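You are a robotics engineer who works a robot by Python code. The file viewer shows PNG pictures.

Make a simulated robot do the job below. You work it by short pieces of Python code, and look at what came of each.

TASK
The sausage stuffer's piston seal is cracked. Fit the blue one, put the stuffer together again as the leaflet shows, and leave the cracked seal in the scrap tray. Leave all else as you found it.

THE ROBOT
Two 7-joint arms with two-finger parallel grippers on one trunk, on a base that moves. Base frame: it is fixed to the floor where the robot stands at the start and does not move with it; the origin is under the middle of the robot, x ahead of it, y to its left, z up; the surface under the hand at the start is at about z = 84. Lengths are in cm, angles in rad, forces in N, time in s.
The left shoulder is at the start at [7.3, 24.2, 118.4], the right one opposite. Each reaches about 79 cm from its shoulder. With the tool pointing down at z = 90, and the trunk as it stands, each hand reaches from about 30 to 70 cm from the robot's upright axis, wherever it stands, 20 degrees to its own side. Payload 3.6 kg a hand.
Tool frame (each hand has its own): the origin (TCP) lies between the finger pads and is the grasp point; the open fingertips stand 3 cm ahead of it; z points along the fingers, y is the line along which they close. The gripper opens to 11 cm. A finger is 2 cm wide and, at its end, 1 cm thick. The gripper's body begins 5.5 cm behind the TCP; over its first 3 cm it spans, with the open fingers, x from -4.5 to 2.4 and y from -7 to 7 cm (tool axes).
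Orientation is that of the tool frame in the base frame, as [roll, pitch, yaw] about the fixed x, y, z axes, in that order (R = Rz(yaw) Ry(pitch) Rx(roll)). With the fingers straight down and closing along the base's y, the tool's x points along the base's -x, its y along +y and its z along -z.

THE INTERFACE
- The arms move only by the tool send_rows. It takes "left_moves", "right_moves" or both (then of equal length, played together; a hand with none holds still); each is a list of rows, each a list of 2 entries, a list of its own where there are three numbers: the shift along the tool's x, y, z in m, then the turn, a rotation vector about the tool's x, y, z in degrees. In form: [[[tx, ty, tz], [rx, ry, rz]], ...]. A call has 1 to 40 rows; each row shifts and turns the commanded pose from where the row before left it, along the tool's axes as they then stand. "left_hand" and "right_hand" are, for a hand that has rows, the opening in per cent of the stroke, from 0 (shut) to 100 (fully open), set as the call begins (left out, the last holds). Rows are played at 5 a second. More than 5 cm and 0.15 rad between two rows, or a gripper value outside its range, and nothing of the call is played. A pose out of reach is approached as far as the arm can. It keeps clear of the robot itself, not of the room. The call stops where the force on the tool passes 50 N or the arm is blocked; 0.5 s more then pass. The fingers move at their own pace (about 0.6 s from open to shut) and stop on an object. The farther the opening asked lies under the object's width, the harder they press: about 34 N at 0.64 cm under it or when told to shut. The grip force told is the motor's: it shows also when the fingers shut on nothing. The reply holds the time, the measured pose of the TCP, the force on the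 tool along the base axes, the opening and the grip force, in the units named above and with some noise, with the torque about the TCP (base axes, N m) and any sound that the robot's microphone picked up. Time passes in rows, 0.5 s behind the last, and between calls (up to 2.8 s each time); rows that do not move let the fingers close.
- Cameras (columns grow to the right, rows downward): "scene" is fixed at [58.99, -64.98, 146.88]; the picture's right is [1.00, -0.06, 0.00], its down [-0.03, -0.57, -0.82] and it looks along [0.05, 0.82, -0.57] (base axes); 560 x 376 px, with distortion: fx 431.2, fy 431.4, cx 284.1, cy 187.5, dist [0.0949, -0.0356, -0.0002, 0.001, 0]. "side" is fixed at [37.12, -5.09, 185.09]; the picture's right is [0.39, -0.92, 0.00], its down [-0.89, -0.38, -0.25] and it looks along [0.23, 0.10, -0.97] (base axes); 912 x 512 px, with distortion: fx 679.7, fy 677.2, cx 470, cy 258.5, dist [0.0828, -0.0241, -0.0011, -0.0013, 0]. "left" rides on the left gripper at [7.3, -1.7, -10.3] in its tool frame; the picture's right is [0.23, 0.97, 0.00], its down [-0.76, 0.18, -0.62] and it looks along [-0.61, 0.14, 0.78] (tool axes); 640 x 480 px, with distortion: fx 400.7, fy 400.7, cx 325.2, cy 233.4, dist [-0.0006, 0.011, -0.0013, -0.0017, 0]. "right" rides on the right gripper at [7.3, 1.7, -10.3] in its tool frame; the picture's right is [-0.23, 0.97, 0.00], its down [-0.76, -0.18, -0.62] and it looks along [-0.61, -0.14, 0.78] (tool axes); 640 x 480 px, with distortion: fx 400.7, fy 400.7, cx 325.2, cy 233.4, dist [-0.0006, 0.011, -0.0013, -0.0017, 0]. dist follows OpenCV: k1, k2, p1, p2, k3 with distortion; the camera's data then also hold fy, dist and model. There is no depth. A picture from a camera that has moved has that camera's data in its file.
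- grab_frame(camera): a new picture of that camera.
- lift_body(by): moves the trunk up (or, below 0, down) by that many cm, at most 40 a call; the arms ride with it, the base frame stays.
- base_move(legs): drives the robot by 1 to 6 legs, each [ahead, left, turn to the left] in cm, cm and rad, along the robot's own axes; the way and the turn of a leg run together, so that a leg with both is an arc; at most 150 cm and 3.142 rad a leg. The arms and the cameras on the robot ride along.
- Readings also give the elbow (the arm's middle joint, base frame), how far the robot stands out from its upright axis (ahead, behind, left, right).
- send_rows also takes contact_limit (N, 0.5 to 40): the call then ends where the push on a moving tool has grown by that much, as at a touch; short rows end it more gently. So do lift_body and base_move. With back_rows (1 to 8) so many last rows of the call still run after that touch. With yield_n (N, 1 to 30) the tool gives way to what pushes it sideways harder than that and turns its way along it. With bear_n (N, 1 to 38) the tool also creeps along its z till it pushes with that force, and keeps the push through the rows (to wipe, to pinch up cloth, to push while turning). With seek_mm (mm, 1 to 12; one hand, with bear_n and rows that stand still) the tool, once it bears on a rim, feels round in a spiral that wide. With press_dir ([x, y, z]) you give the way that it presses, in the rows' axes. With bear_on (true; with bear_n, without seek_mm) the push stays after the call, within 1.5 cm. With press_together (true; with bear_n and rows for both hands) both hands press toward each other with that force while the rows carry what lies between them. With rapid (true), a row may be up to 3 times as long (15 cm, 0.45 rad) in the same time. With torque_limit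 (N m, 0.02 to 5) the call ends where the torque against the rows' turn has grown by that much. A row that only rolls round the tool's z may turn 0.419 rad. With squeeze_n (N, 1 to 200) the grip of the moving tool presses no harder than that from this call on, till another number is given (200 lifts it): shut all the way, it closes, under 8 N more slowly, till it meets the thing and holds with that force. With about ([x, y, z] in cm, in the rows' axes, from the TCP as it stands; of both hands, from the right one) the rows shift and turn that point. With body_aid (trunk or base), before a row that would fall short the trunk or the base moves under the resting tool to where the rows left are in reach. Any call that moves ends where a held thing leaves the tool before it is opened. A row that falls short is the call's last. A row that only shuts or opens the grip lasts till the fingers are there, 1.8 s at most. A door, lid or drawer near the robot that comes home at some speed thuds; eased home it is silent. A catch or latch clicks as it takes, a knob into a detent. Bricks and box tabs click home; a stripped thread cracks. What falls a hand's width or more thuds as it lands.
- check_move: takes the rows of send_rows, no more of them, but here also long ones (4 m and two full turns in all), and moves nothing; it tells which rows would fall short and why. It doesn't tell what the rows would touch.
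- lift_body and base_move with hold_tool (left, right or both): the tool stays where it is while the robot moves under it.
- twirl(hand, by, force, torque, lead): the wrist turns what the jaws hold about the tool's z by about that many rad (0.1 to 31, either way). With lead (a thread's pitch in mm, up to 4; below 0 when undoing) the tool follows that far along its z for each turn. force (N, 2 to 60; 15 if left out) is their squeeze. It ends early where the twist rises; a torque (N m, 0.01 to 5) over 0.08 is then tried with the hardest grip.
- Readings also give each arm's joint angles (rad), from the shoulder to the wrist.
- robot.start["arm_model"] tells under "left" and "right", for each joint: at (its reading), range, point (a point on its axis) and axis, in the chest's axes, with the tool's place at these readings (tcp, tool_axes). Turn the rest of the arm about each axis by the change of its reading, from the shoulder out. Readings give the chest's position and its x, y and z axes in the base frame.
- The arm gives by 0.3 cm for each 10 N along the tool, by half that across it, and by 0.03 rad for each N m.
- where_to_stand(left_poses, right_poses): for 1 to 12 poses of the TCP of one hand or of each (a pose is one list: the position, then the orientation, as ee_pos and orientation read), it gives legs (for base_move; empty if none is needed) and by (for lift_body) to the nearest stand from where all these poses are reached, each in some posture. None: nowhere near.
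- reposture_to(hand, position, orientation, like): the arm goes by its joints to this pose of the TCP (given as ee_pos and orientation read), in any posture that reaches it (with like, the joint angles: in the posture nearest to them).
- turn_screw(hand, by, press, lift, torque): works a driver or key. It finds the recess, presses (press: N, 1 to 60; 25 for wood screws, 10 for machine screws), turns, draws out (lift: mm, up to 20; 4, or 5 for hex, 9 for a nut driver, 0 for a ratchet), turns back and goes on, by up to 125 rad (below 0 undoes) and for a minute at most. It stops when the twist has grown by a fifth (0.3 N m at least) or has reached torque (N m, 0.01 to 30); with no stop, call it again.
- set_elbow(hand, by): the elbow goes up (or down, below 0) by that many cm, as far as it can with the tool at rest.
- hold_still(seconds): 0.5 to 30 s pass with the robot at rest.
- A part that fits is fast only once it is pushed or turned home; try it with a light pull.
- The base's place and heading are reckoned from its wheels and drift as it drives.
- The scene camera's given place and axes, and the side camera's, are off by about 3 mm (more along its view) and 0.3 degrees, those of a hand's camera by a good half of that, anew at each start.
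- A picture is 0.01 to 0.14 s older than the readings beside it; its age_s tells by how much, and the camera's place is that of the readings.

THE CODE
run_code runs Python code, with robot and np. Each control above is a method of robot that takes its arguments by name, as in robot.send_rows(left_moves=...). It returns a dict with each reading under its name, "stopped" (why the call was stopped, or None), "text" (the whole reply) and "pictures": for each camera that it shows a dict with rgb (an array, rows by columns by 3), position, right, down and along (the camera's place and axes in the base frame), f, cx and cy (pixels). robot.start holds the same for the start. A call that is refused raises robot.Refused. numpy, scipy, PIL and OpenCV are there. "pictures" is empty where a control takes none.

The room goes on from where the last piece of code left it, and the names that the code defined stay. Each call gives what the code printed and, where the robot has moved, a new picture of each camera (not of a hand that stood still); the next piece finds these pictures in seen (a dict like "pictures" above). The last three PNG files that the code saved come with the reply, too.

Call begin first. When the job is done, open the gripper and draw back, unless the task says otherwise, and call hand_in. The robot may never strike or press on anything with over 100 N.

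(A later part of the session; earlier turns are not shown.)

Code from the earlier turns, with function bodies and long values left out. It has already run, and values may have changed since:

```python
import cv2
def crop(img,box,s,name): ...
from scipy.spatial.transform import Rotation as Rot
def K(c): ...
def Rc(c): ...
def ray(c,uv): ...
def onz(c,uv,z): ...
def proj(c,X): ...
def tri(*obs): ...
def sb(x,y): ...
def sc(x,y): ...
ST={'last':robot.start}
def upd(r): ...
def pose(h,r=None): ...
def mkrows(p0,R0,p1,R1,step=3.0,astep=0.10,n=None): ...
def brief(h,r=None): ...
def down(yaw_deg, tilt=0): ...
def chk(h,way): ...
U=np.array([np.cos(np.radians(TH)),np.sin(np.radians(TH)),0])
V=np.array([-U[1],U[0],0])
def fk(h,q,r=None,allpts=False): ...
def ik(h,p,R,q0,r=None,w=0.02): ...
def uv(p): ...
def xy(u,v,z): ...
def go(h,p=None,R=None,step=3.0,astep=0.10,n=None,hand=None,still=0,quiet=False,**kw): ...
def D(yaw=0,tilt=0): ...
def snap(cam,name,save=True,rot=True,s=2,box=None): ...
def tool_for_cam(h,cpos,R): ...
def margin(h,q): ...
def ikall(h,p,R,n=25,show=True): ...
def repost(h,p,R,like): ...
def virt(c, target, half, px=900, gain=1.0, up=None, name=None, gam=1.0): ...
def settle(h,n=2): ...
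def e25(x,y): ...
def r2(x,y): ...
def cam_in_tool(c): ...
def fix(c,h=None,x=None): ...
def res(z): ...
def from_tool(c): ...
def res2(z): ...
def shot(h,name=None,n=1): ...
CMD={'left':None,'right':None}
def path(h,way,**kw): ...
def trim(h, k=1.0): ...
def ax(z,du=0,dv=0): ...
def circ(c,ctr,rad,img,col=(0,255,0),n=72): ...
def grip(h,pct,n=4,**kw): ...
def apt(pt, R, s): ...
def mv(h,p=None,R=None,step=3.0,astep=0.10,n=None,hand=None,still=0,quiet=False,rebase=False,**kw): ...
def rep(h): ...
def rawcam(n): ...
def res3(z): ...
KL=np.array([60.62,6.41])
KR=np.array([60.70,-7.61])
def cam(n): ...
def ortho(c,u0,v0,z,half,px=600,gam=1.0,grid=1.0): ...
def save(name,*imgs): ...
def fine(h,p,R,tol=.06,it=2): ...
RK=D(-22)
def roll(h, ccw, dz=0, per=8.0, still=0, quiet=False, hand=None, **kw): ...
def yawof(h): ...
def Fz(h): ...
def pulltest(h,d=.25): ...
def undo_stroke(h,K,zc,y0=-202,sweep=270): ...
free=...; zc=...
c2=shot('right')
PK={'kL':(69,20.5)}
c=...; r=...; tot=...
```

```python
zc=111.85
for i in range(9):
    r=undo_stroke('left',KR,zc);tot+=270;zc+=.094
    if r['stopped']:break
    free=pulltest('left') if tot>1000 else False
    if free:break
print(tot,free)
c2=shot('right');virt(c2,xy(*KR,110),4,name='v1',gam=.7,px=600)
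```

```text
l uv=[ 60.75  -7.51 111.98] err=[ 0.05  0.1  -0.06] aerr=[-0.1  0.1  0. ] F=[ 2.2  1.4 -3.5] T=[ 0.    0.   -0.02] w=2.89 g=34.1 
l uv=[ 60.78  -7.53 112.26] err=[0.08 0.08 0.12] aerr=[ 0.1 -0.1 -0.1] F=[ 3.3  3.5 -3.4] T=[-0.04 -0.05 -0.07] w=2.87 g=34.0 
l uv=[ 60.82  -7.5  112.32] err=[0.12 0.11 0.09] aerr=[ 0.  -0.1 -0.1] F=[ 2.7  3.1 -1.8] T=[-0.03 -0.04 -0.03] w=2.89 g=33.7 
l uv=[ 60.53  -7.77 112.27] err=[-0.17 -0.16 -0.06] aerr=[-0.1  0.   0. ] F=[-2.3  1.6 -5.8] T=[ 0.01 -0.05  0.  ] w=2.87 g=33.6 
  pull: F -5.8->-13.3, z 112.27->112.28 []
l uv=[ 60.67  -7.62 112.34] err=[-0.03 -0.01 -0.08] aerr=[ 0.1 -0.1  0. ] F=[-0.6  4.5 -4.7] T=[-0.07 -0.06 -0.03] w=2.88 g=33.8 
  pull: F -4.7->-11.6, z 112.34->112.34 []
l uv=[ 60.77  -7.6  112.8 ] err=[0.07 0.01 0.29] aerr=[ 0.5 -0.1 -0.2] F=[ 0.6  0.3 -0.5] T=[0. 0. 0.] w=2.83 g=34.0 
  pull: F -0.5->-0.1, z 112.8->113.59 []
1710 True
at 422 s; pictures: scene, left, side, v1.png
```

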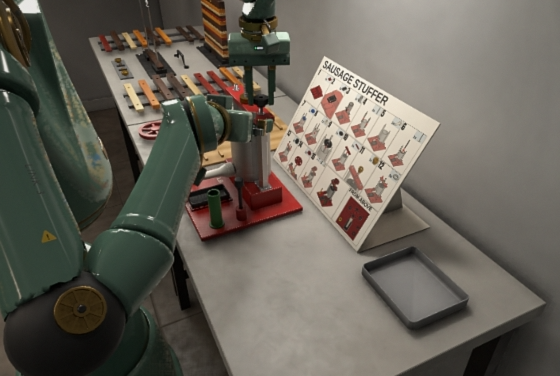

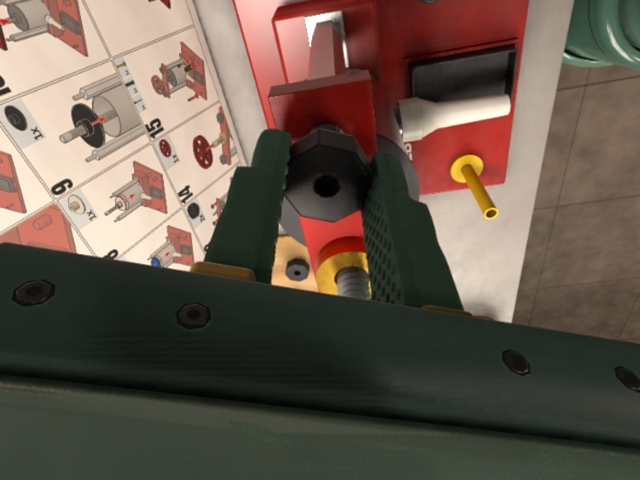

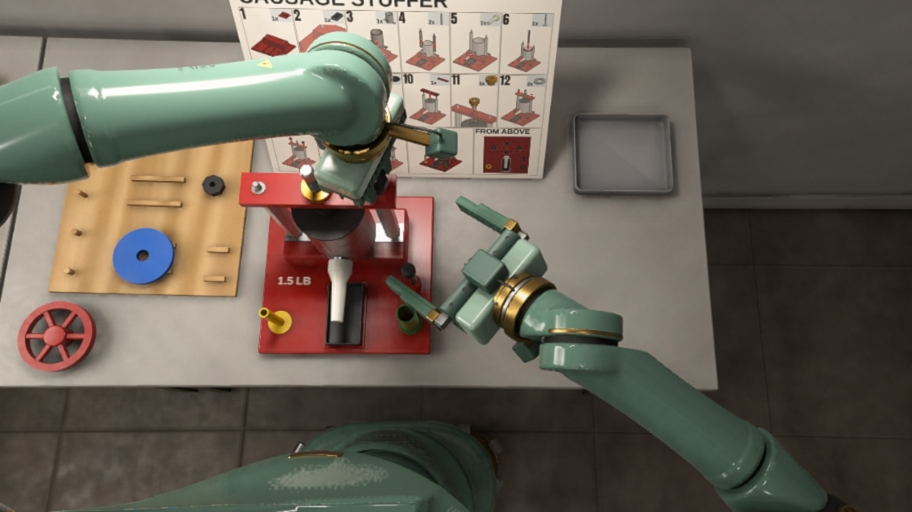

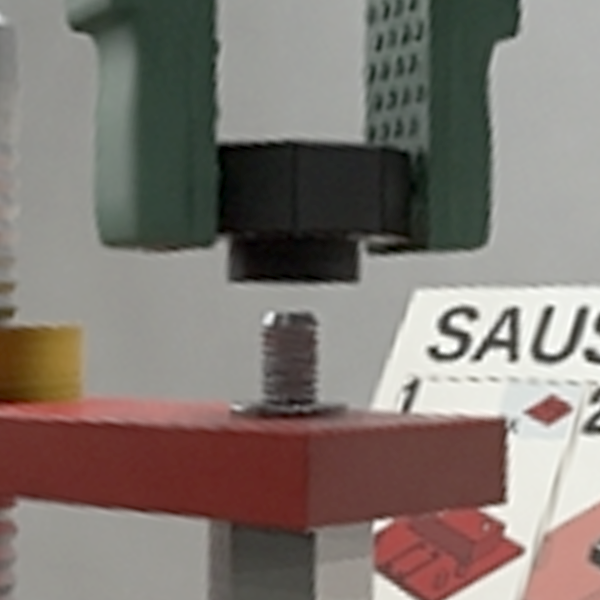

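```python
mv('left',xy(*KR,120),None,step=2,quiet=True);roll('left',-90,per=15,quiet=True)
PK['kR']=(73,21)
if path('left',[(xy(64,20,120),D(-22)),(xy(*PK['kR'],100),D(-22)),(xy(*PK['kR'],90.5),D(-22))]):
    fine('left',xy(*PK['kR'],89.5),D(-22),tol=.1)
    r=mv('left',xy(*PK['kR'],87.5),step=.15,contact_limit=2.5)
    c=shot('left');print(uv(c['tool'][0]),ST['last']['chest position'],ST['last']['left_joint angles'])
```

```text
l uv=[73.11 21.04 90.92] err=[0.11 0.04 0.42] aerr=[ 0.1  0.1 -0.1] F=[ 1.1 -0.2  0. ] T=[ 0.06 -0.02 -0.03] w=2.83 g=34.1 
l uv=[73.19 20.95 89.54] err=[ 0.19 -0.05  0.04] aerr=[ 0.1  0.1 -0.1] F=[0.4 0.6 0.3] T=[ 0.02  0.01 -0.04] w=2.83 g=34.4 
l uv=[73.25 20.98 88.24] err=[ 0.25 -0.02  0.  ] aerr=[ 0.1  0.1 -0.1] F=[-0.1  0.1  1.7] T=[-0.01  0.03  0.02] w=2.83 g=33.9 TOUCH 
[73.206 20.983 88.264] [16.91, 4.74, 131.77] [1.169, 0.19, -1.424, 0.489, 1.707, -1.422, 0.312]
at 437 s; pictures: scene, left, side
```

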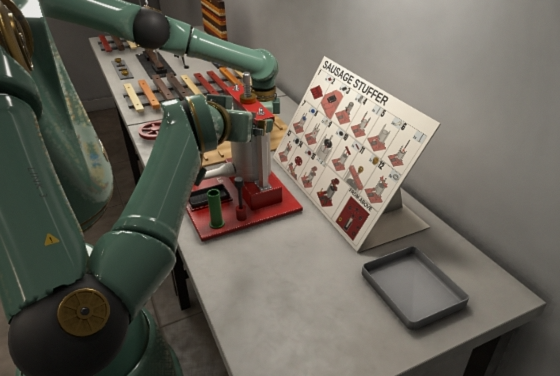

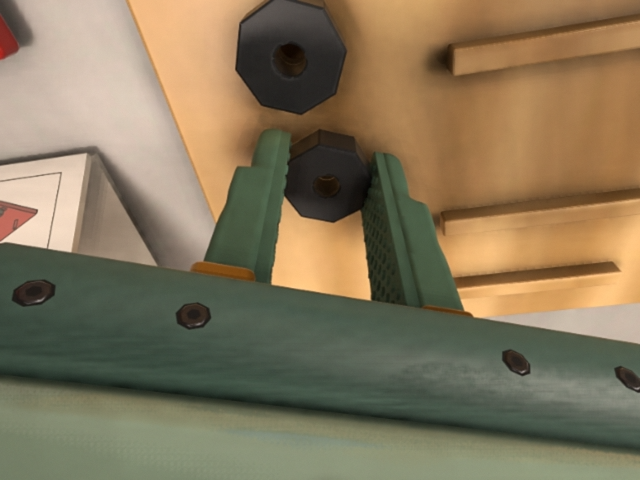

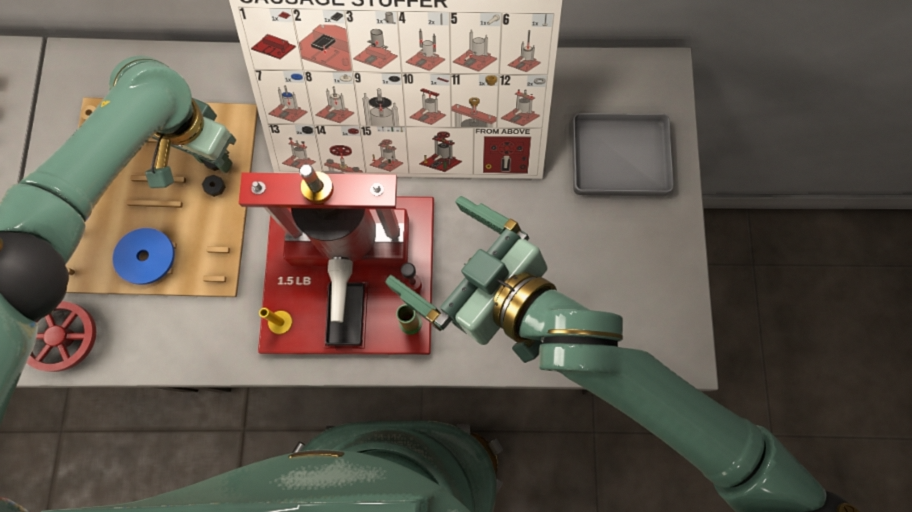

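```python
mv('left',CMD['left'][0]+[0,0,.03],n=1,still=1,quiet=True)
grip('left',42,n=4);PK['kR']=(73.22,20.98,88.25,-22)
mv('left',CMD['left'][0]+[0,0,4],step=1.5,quiet=True);c=shot('left','pk_kR')
path('left',[(xy(66,28,98),D(-10)),(xy(59,39.5,94),D(0))],hand=100);shot('left','peg1')
path('left',[(xy(58.5,39.5,94),D(-90))]);shot('left','peg2')
path('left',[(xy(58,30,118),D(-45)),(xy(*KL,120),D(0))])
path('left',[(xy(*KL,114),D(0))],hand=30);shot('left','wl1')
save('v1',ortho(cam('peg1'),58.5,39.7,86.0,4.5,700,.8),ortho(cam('peg2'),58.5,39.7,86.0,4.5,700,.8))
save('v2',ortho(cam('wl1'),*KL,108.5,2,600,.8,grid=.5))
```

```text
l uv=[73.23 21.   88.23] err=[ 0.23 -0.   -0.04] aerr=[ 0.1  0.1 -0.1] F=[-0.  -0.6 -1.1] T=[ 0.02  0.01 -0.03] w=4.67 g=0.1 
l uv=[59.35 39.46 93.75] err=[ 0.35 -0.04 -0.25] aerr=[-0.  -0.3  0.2] F=[0.1 0.3 0.4] T=[-0.   -0.01  0.03] w=11.01 g=0.0 
l uv=[58.64 39.49 93.86] err=[ 0.14 -0.01 -0.14] aerr=[-0.  -0.  -0.4] F=[-0.2  0.6  0.1] T=[-0.03 -0.02 -0.04] w=11.01 g=0.0 
l uv=[ 60.42   6.39 119.8 ] err=[-0.2  -0.02 -0.2 ] aerr=[ 0.1  0.1 -0.1] F=[-0.6 -0.4 -0.3] T=[0.02 0.01 0.01] w=11.01 g=0.1 
l uv=[ 60.4    6.39 113.82] err=[-0.22 -0.02 -0.18] aerr=[-0.  -0.4 -0.2] F=[ 0.1 -0.2 -0.2] T=[0.04 0.02 0.  ] w=3.29 g=0.0
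at 453 s; pictures: scene, left, side, v1.png, v2.png
```

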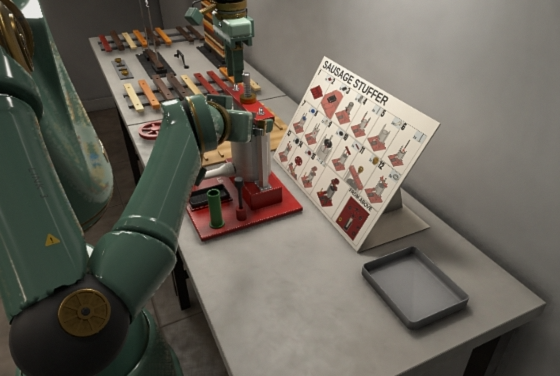

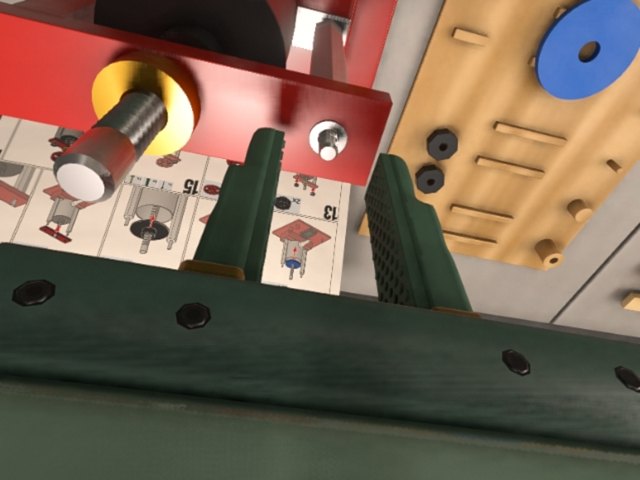

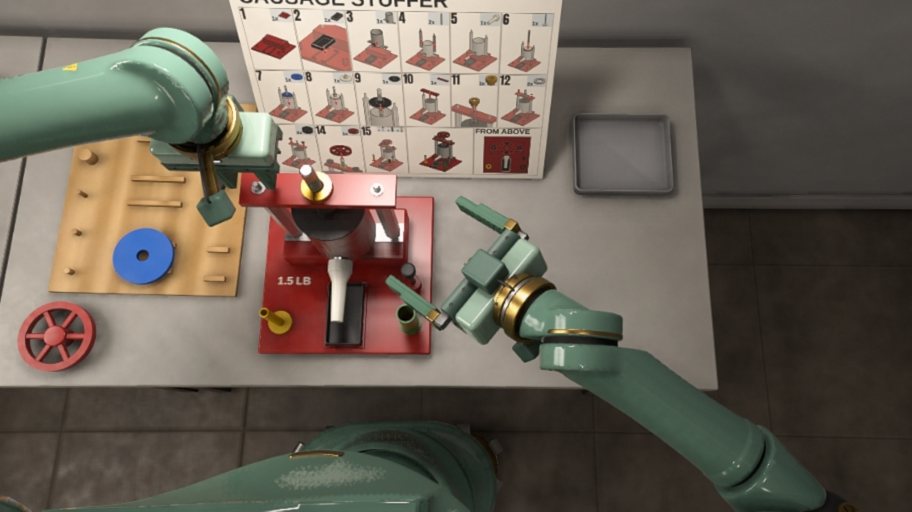

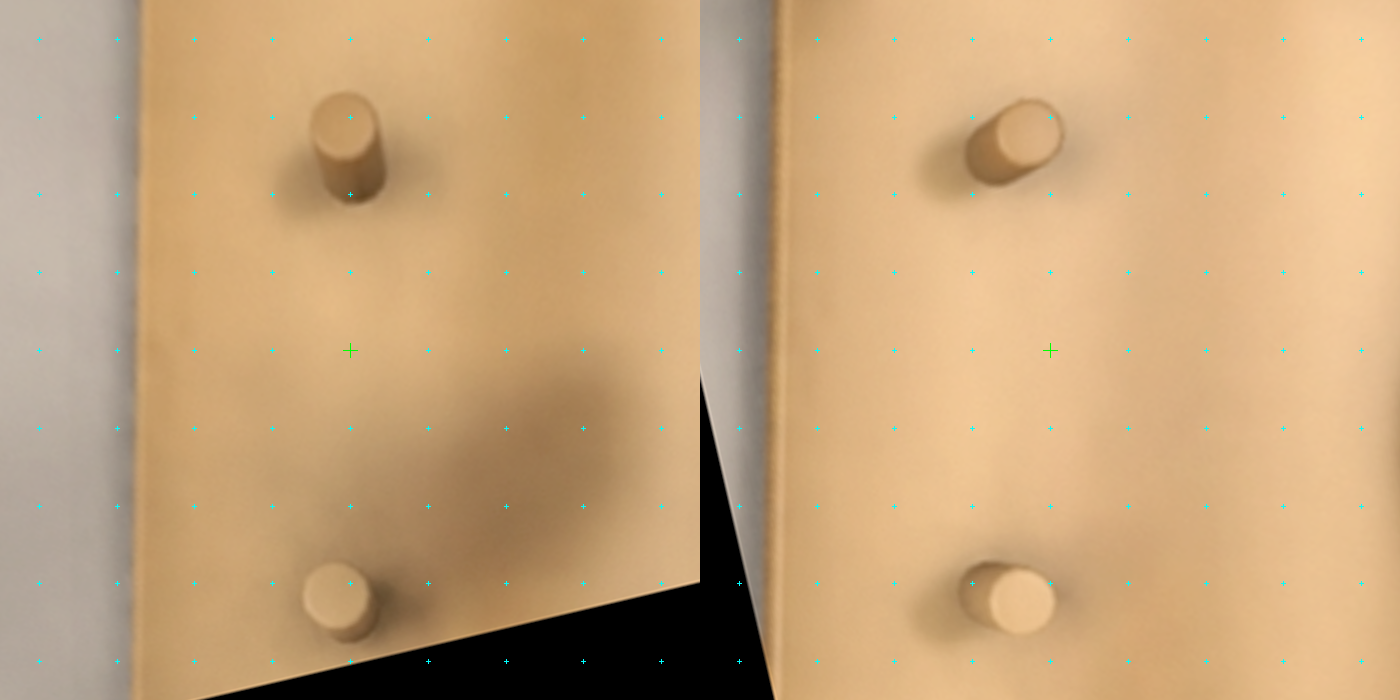

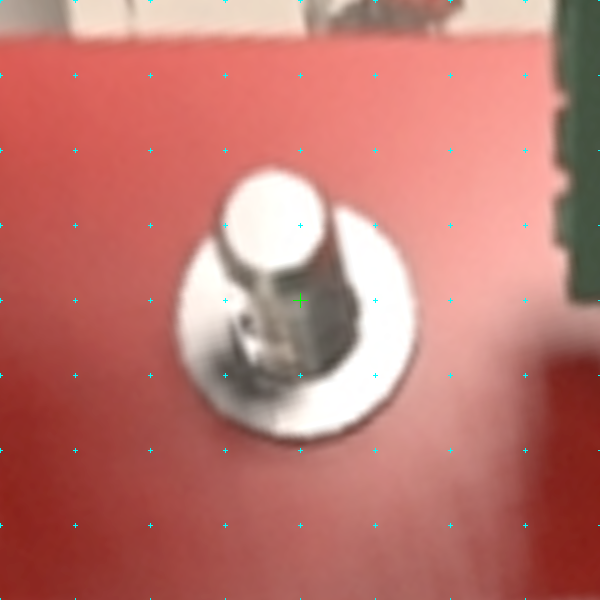

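```python
def touch(h,p,step=.1,lim=2.0): return mv(h,p,None,step=step,contact_limit=lim)
grip('left',22,n=3,quiet=True)
fine('left',xy(*KL,112.3),D(0),tol=.05,it=3)
r=touch('left',xy(*KL,110.7),step=.05)
c=shot('left');print(uv(c['tool'][0]));rep('left')
c2=shot('right');virt(c2,xy(*KL,109),3,name='v1',gam=.7,px=600)
save('v2',ortho(c,*KL,108.5,2,600,.8,grid=.5))
```

```text
l uv=[ 60.72   6.59 112.3 ] err=[0.1  0.18 0.  ] aerr=[ 0.1 -0.  -0.1] F=[ 0.6 -0.1  0.3] T=[ 0.   -0.04  0.01] w=2.42 g=0.1 
l uv=[ 60.72   6.53 111.49] err=[0.1  0.12 0.  ] aerr=[ 0.1  0.1 -0.2] F=[-0.8  0.4  1.5] T=[-0.01  0.04 -0.05] w=2.42 g=0.0 TOUCH 
[ 60.679   6.448 111.41 ]
l uv=[ 60.72   6.53 111.49] err=[0.1  0.12 0.  ] aerr=[ 0.1  0.1 -0.2] F=[-0.6  0.5  1.2] T=[-0.03 -0.02 -0.02] w=2.36 g=0.1
at 464 s; pictures: scene, left, side, v1.png, v2.png
```

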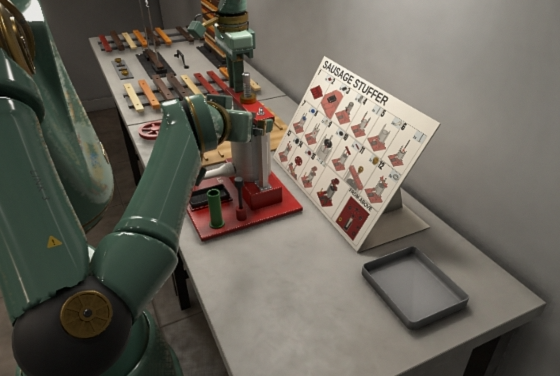

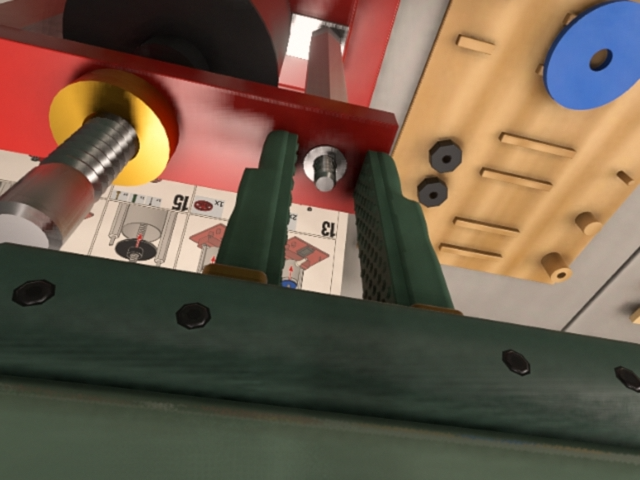

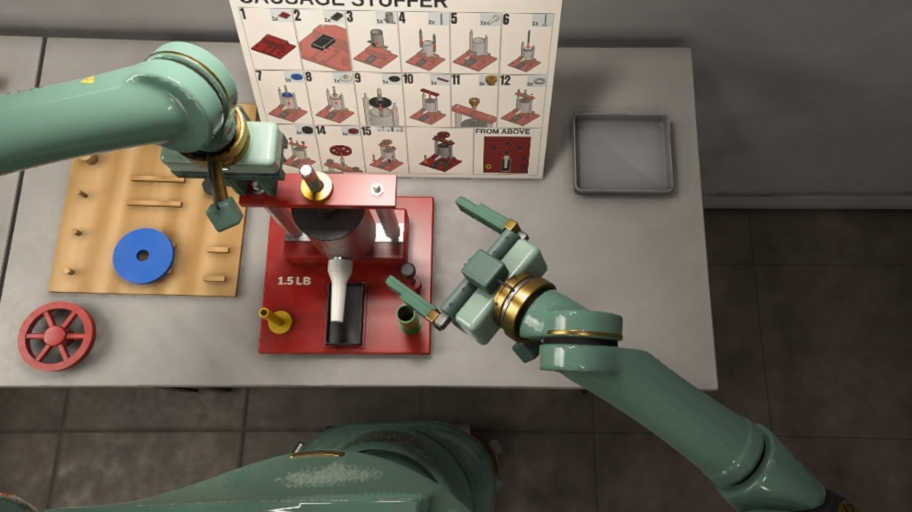

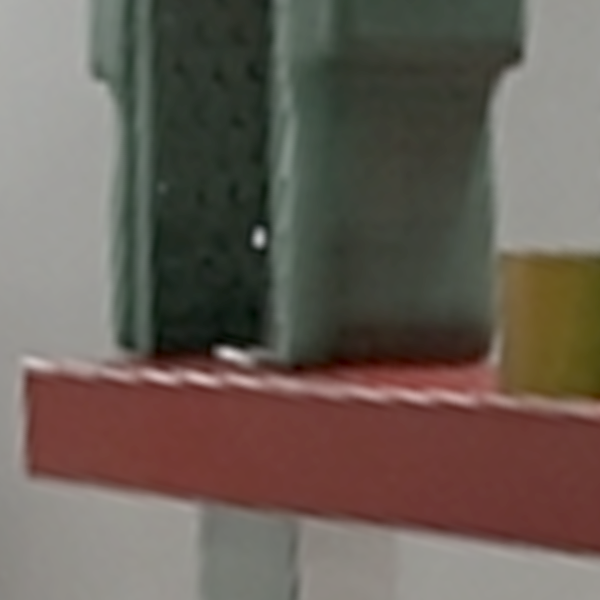

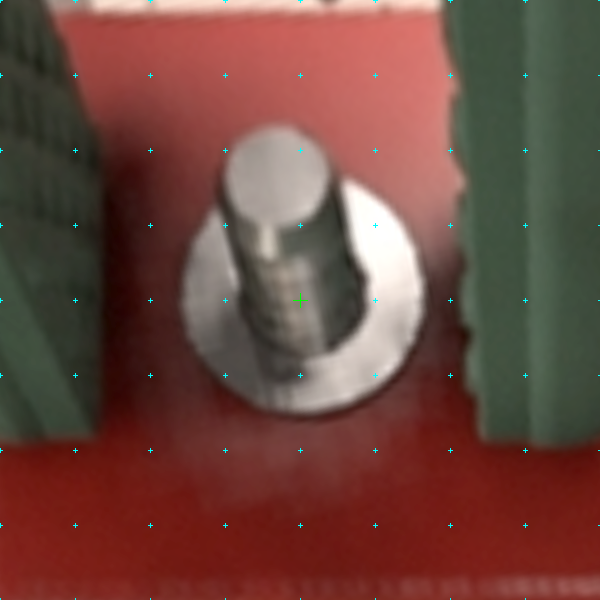

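```python
mv('left',CMD['left'][0]-0.09*V+[0,0,.02],n=1,still=2)
grip('left',0,n=7,squeeze_n=15)
c=shot('left','wLg');print(uv(c['tool'][0]))
r=mv('left',CMD['left'][0]+[0,0,.5],step=.1,contact_limit=5)
r=mv('left',CMD['left'][0]+[0,0,1.8],step=.3,contact_limit=5)
c=shot('left','wLh');c2=shot('right');virt(c2,xy(*KL,110),3,name='v1',gam=.7,px=600)
def inhand(c,zt,half=2,px=600,gam=.8,grid=.5,x0=0,y0=0):
    # picture mapped on the tool plane z=zt; up = -x (away from the camera), left = +y
    p,R=c['tool'];s=2*half/px;X,Y=np.meshgrid(np.arange(px)-px/2,np.arange(px)-px/2)
    Pw=p+R.apply(np.c_[(x0+Y*s).ravel(),(y0-X*s).ravel(),np.full(px*px,zt)])
    m=proj(c,Pw).reshape(px,px,2).astype(np.float32)
    img=cv2.remap(c['rgb'],m[...,0],m[...,1],cv2.INTER_CUBIC);img=((img/255.)**gam*255).astype(np.uint8)
    k=int(half/grid)
    for i in range(-k,k+1):
        for j in range(-k,k+1): cv2.drawMarker(img,(int(round(px/2+i*grid/s)),int(round(px/2+j*grid/s))),(0,255,255) if i or j else (0,255,0),cv2.MARKER_CROSS,5 if i or j else 15,1)
    return img
save('v2',inhand(cam('wLg'),2.87),inhand(cam('wLh'),2.87))
```

```text
l uv=[ 60.72   6.53 111.49] err=[ 0.1   0.21 -0.02] aerr=[ 0.1  0.1 -0.2] F=[-0.6  1.   0.9] T=[ 0.01  0.03 -0.02] w=2.36 g=0.1 
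l uv=[ 60.65   6.47 111.38] err=[ 0.03  0.15 -0.13] aerr=[-0.1  0.1  0.2] F=[-0.7  0.6  1.8] T=[0.03 0.02 0.  ] w=1.43 g=13.9 
[ 60.633   6.368 111.356]
l uv=[ 60.68   6.36 111.83] err=[ 0.06  0.04 -0.18] aerr=[-0.1  0.1  0.2] F=[ 0.3 -1.2 -0.1] T=[-0.02 -0.    0.03] w=1.43 g=14.7 
l uv=[ 60.72   6.46 113.73] err=[ 0.1   0.14 -0.08] aerr=[-0.1  0.1  0.2] F=[-0.4  1.3 -0.4] T=[-0.01  0.   -0.01] w=1.43 g=14.0
at 472 s; pictures: scene, left, side, v1.png, v2.png
```

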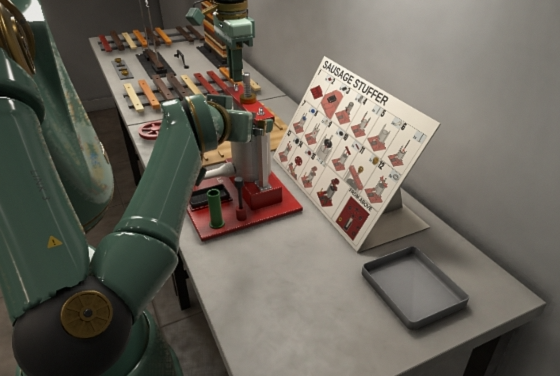

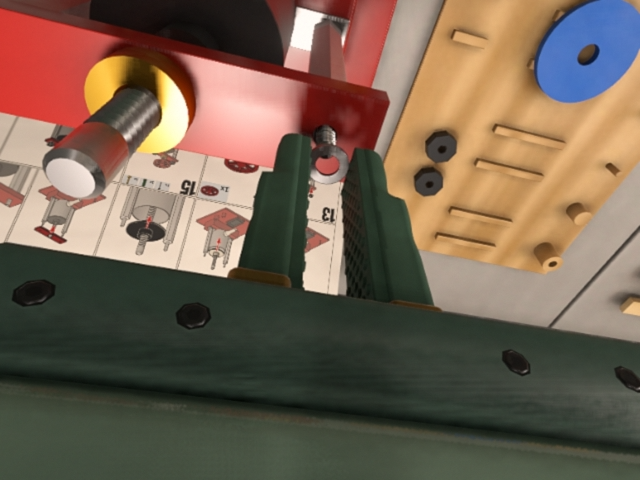

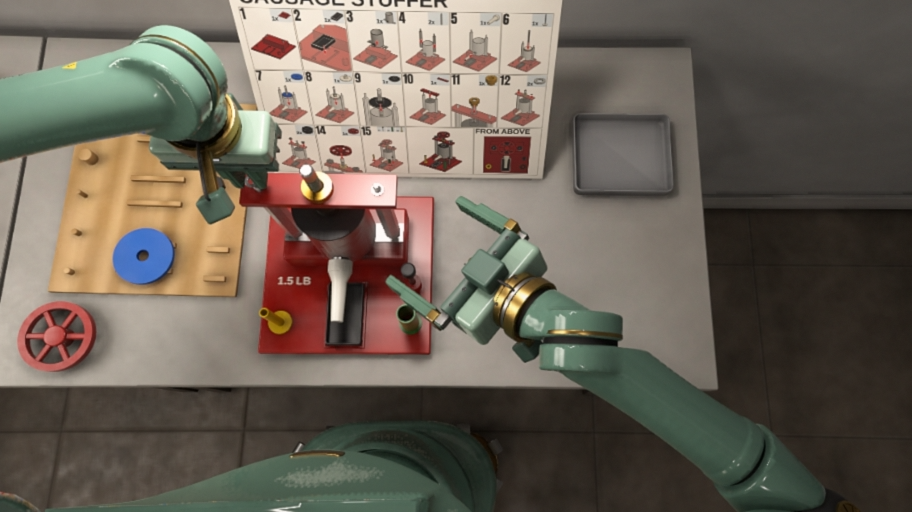

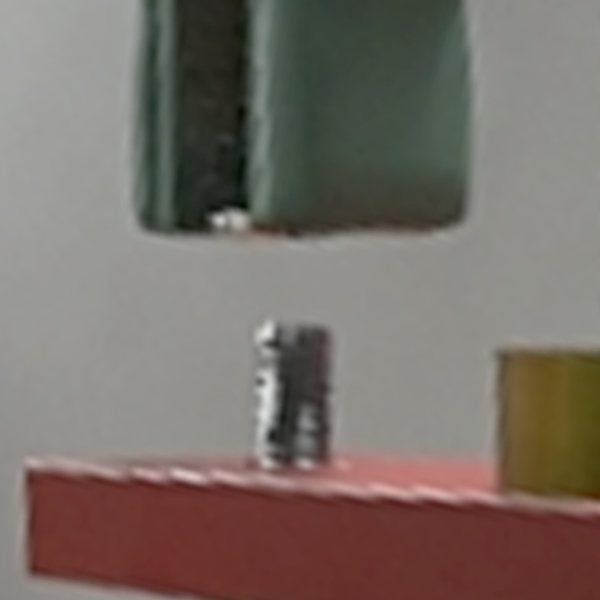

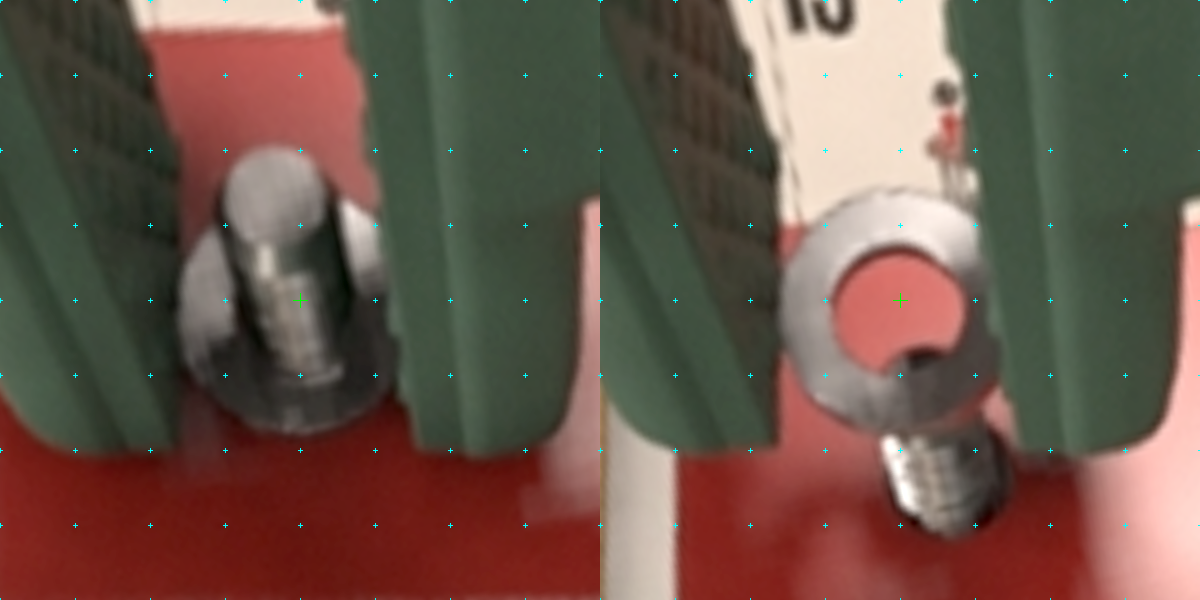

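```python
def park(name,u,v,ztouch,R,open_pct,via,lim=2.0):
    ok=path('left',via+[(xy(u,v,ztouch+8),R),(xy(u,v,ztouch+2.5),R)],step=2.5)
    if not ok: return False
    fine('left',xy(u,v,ztouch+1),R,tol=.1)
    r=touch('left',xy(u,v,ztouch-.7),step=.08,lim=lim)
    if not r['stopped']: print('no touch');return False
    c=shot('left',name+'_down');PK[name]=uv(c['tool'][0]);print(name,PK[name])
    grip('left',open_pct,n=4,quiet=True)
    mv('left',CMD['left'][0]+[0,0,.5],step=.25,quiet=True)
    mv('left',CMD['left'][0]+[0,0,3],step=1.5);shot('left','pk_'+name);return True
if park('wL',54.2,36.3,87.8,D(0),22,[(xy(*KL,118),D(0)),(xy(58,20,117),D(0))]):
    save('v1',ortho(cam('pk_wL'),54.2,36.3,84.95,2,500,.8,grid=.5))
    path('left',[(xy(56,25,119),D(0)),(xy(*KR,120),D(0)),(xy(*KR,114),D(0))])
    fine('left',xy(*KR,112.3),D(0),tol=.05,it=3)
    r=touch('left',xy(*KR,110.7),step=.05)
    c=shot('left');print(uv(c['tool'][0]));save('v2',inhand(c,2.87))
```

```text
l uv=[54.12 36.29 90.01] err=[-0.08 -0.01 -0.29] aerr=[-0.1  0.1  0.2] F=[-0.4 -0.   0.2] T=[0.02 0.   0.02] w=1.43 g=13.7 
l uv=[54.24 36.33 88.72] err=[ 0.04  0.03 -0.08] aerr=[ 0.2 -0.1 -0.3] F=[0.8 0.3 0.5] T=[ 0.01 -0.   -0.02] w=1.43 g=14.5 
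l uv=[54.3  36.4  87.77] err=[0.1 0.1 0. ] aerr=[ 0.2 -0.1 -0.3] F=[-0.5  0.6  0.6] T=[-0.03  0.02  0.  ] w=1.43 g=14.9 TOUCH 
wL [54.222 36.346 87.806]
l uv=[54.33 36.32 91.29] err=[0.13 0.02 0.02] aerr=[ 0.3 -0.2 -0.3] F=[-0.3 -0.7  0.3] T=[ 0.03 -0.03  0.01] w=2.44 g=0.2 
l uv=[ 60.56  -7.69 113.84] err=[-0.14 -0.08 -0.16] aerr=[ 0.3 -0.1 -0.3] F=[ 0.1  0.1 -1.1] T=[ 0.03  0.02 -0.01] w=2.44 g=0.1 
l uv=[ 60.7   -7.56 112.25] err=[ 0.    0.05 -0.05] aerr=[ 0.3 -0.1 -0.2] F=[ 0.6 -0.2  0.3] T=[ 0.01 -0.03 -0.02] w=2.44 g=0.0 
l uv=[ 60.73  -7.67 111.5 ] err=[ 0.03 -0.06  0.  ] aerr=[ 0.3  0.1 -0.2] F=[-0.7 -0.7  0.1] T=[-0.05  0.02  0.01] w=2.44 g=0.2 TOUCH 
[ 60.713  -7.592 111.423]
at 504 s; pictures: scene, left, side, v1.png, v2.png
```

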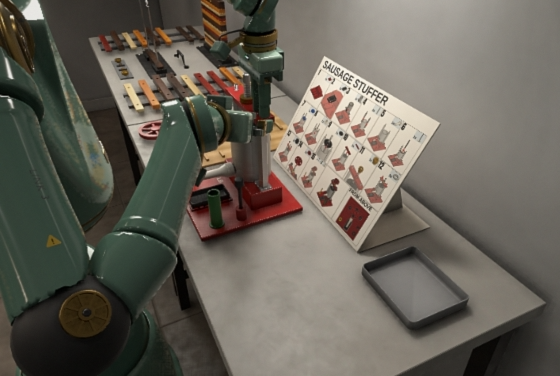

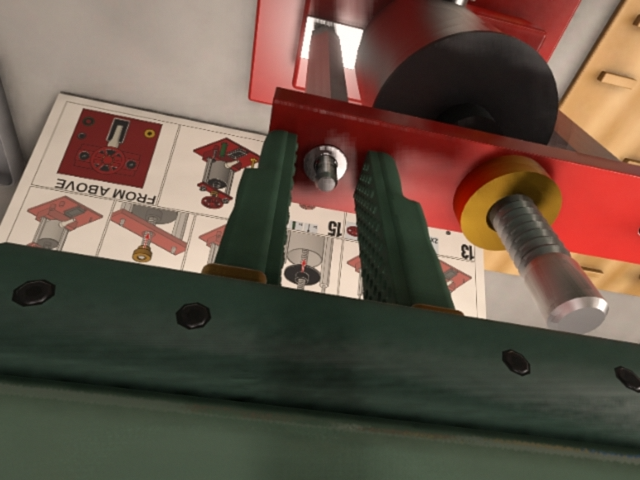

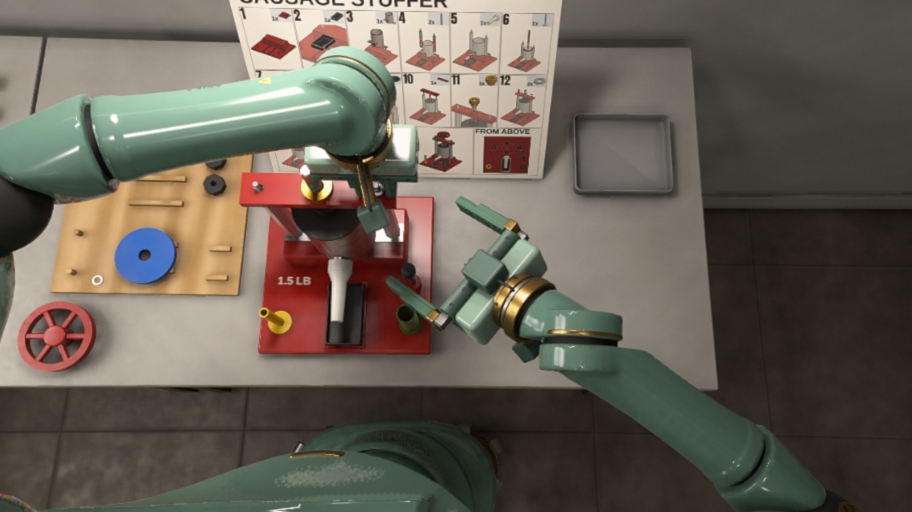

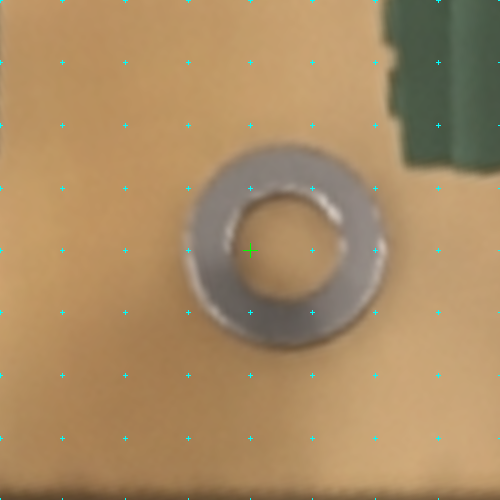

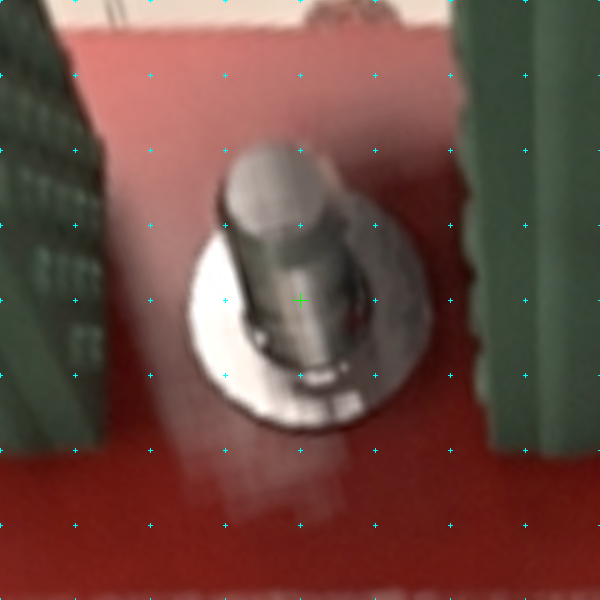

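```python
def park(name,u,v,ztouch,R,open_pct,via,lim=2.0,up=.08):
    ok=path('left',via+[(xy(u,v,ztouch+8),R),(xy(u,v,ztouch+2.5),R)],step=2.5)
    if not ok: return False
    fine('left',xy(u,v,ztouch+1),R,tol=.1)
    r=touch('left',xy(u,v,ztouch-.7),step=.08,lim=lim)
    if not r['stopped']: print('no touch');return False
    c=shot('left',name+'_down');PK[name]=uv(c['tool'][0]);print(name,PK[name])
    if up: mv('left',CMD['left'][0]+[0,0,up],n=1,still=2)
    grip('left',open_pct,n=4,quiet=True)
    mv('left',CMD['left'][0]+[0,0,.5],step=.25,quiet=True)
    mv('left',CMD['left'][0]+[0,0,3],step=1.5);shot('left','pk_'+name);return True
mv('left',CMD['left'][0]-0.06*V-0.04*U+[0,0,.0],n=1,still=2)
grip('left',0,n=7,squeeze_n=15)
c=shot('left','wRg');print(uv(c['tool'][0]))
r=mv('left',CMD['left'][0]+[0,0,.5],step=.1,contact_limit=5)
r=mv('left',CMD['left'][0]+[0,0,1.8],step=.3,contact_limit=5)
c=shot('left','wRh');save('v1',inhand(cam('wRg'),2.87),inhand(c,2.87))
```

```text
l uv=[ 60.72  -7.62 111.5 ] err=[0.06 0.05 0.  ] aerr=[ 0.3  0.1 -0.2] F=[-0.6  0.8  0.8] T=[0.04 0.05 0.01] w=2.44 g=0.0 
l uv=[ 60.58  -7.52 111.42] err=[-0.08  0.15 -0.08] aerr=[ 0.1 -0.2 -0.3] F=[-0.6  0.7  0.3] T=[-0.    0.02  0.01] w=1.43 g=13.0 
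[ 60.6    -7.593 111.473]
l uv=[ 60.75  -7.64 111.81] err=[ 0.09  0.03 -0.19] aerr=[ 0.1 -0.2 -0.3] F=[0.5 0.6 0.1] T=[ 0.06 -0.01  0.  ] w=1.43 g=13.0 
l uv=[ 60.55  -7.64 112.36] F=[-0.2  3.8  2. ] T=[0.08 0.03 0.  ] w=0.64 g=27.3 STOP stopped in row 3 (left hand): the held thing left the tool; the commanded pose is now the measured one
at 511 s; pictures: scene, left, side, v1.png
```

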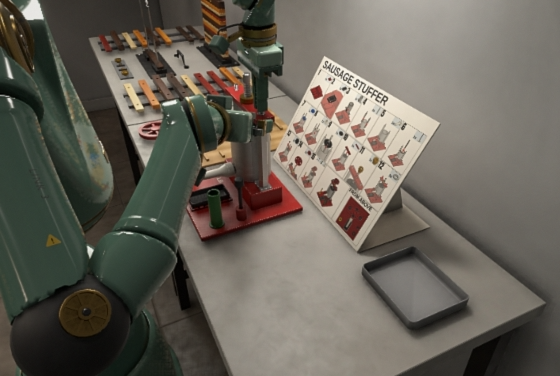

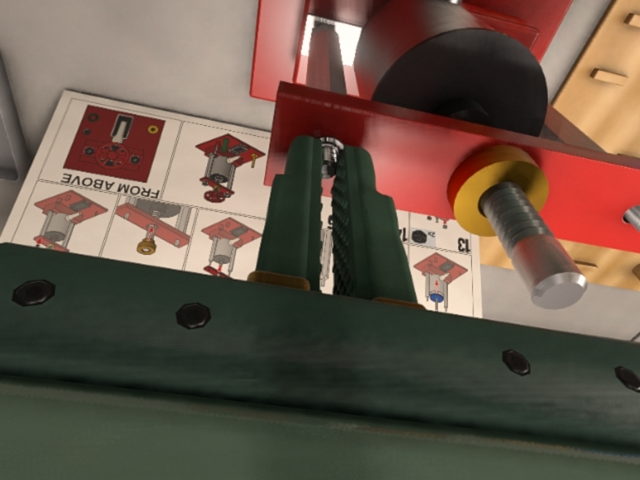

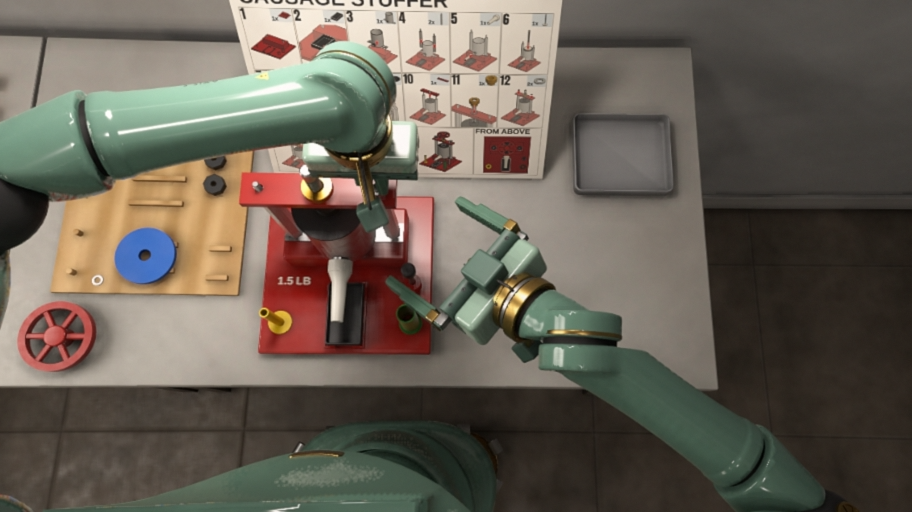

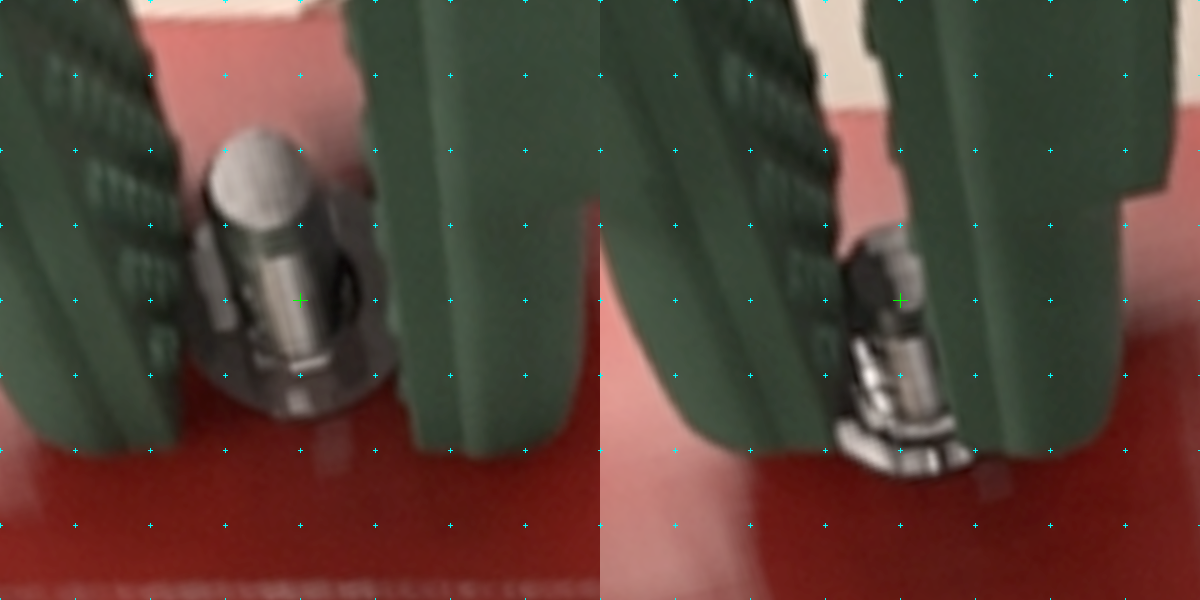

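```python
grip('left',21,n=4)
CMD['left']=None
mv('left',xy(*KR,112.5),D(0),n=2,quiet=True)
fine('left',xy(*KR,112.2),D(0),tol=.05,it=3)
r=touch('left',xy(*KR,110.7),step=.05)
for k in range(4):
    settle('left',1)
    if Fz('left')>2.2:break
    mv('left',CMD['left'][0]+[0,0,-.05],n=1,still=3)
c=shot('left');print(uv(c['tool'][0]));rep('left');save('v2',inhand(c,2.87))
```

```text
l uv=[ 60.66  -7.81 112.41] err=[ 0.11 -0.17  0.05] aerr=[0. 0. 0.] F=[ 0.5 -0.9  0.9] T=[0.04 0.   0.03] w=2.38 g=0.2 
l uv=[ 60.67  -7.51 112.02] err=[-0.03  0.1  -0.18] aerr=[-0.1 -0.1 -0.1] F=[ 0.8 -0.2  0.4] T=[0.03 0.02 0.01] w=2.38 g=0.0 
l uv=[ 60.71  -7.58 111.26] err=[0.01 0.03 0.  ] aerr=[ 0. -0. -0.] F=[-1.3  0.5  1. ] T=[0.06 0.01 0.02] w=2.38 g=0.2 TOUCH 
l uv=[ 60.68  -7.56 111.26] err=[-0.02  0.05  0.05] aerr=[-0.1 -0.1 -0.1] F=[ 1.8 -1.1  1.6] T=[ 0.03 -0.01 -0.03] w=2.36 g=0.0 
l uv=[ 60.68  -7.56 111.26] err=[-0.02  0.05  0.1 ] aerr=[-0.1 -0.1 -0.1] F=[ 0.7 -0.7  1.2] T=[ 0.05 -0.02 -0.01] w=2.36 g=0.0 
l uv=[ 60.69  -7.57 111.26] err=[-0.01  0.04  0.15] aerr=[ 0. -0. -0.] F=[-0.9 -0.4  3.7] T=[0.07 0.06 0.  ] w=2.38 g=0.5 
[ 60.617  -7.604 111.345]
l uv=[ 60.69  -7.57 111.26] err=[-0.01  0.04  0.15] aerr=[ 0. -0. -0.] F=[-0.4  0.5  3.6] T=[ 0.04 -0.01  0.01] w=2.38 g=0.3
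at 527 s; pictures: scene, left, side, v2.png
```

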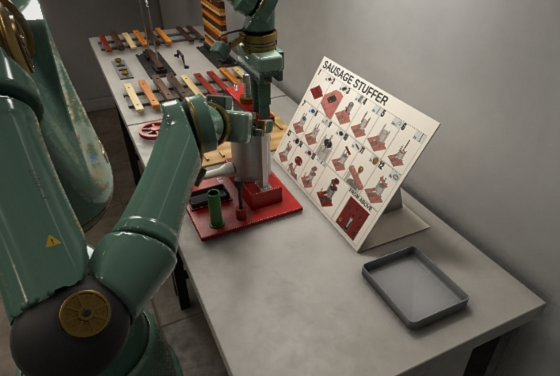

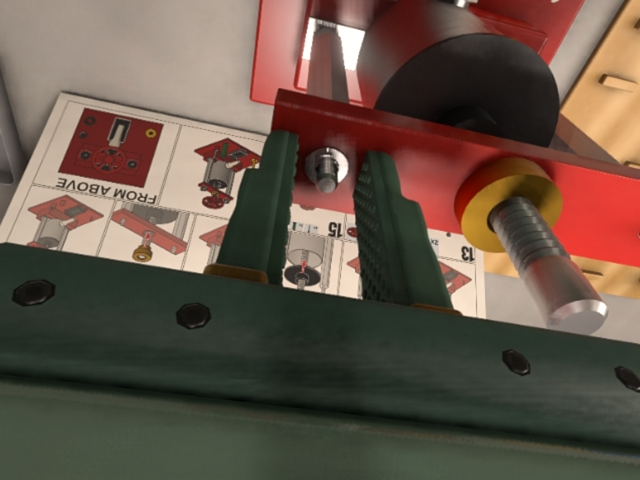

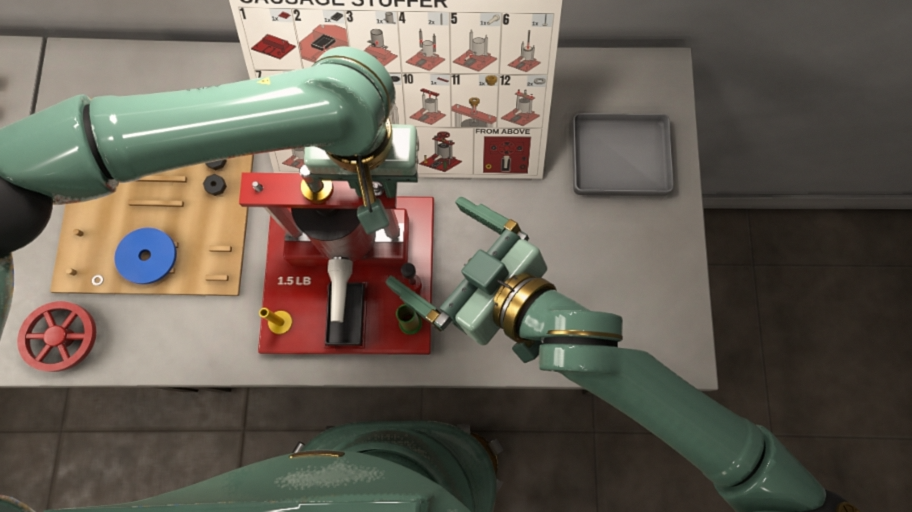

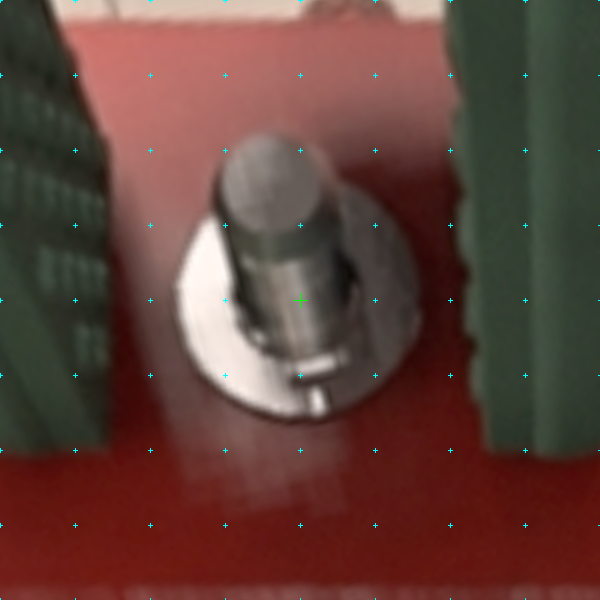

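```python
grip('left',0,n=10,squeeze_n=7)
c=shot('left','wRg');rep('left')
r=mv('left',CMD['left'][0]+[0,0,.7],step=.1,contact_limit=6)
r=upd(robot.hold_still(seconds=4));rep('left')
c=shot('left','wRh');save('v1',inhand(cam('wRg'),2.87),inhand(c,2.87))
```

```text
l uv=[ 60.67  -7.56 111.26] err=[-0.03  0.05  0.15] aerr=[ 0. -0. -0.] F=[-0.1  1.1  3.7] T=[0.   0.03 0.01] w=1.46 g=6.1 
l uv=[ 60.67  -7.56 111.26] err=[-0.03  0.05  0.15] aerr=[ 0. -0. -0.] F=[-0.2  0.6  3.5] T=[ 0.02 -0.04 -0.03] w=1.46 g=6.4 
l uv=[ 60.53  -7.72 111.8 ] err=[-0.17 -0.11 -0.01] aerr=[ 0. -0. -0.] F=[ 0.4 -0.3  0.3] T=[0.   0.   0.02] w=1.46 g=6.9 
l uv=[ 60.53  -7.71 111.79] err=[-0.17 -0.1  -0.02] aerr=[ 0. -0. -0.] F=[ 0.2 -0.4  0.5] T=[-0.01 -0.02  0.  ] w=1.46 g=7.1
at 536 s; pictures: scene, left, side, v1.png
```

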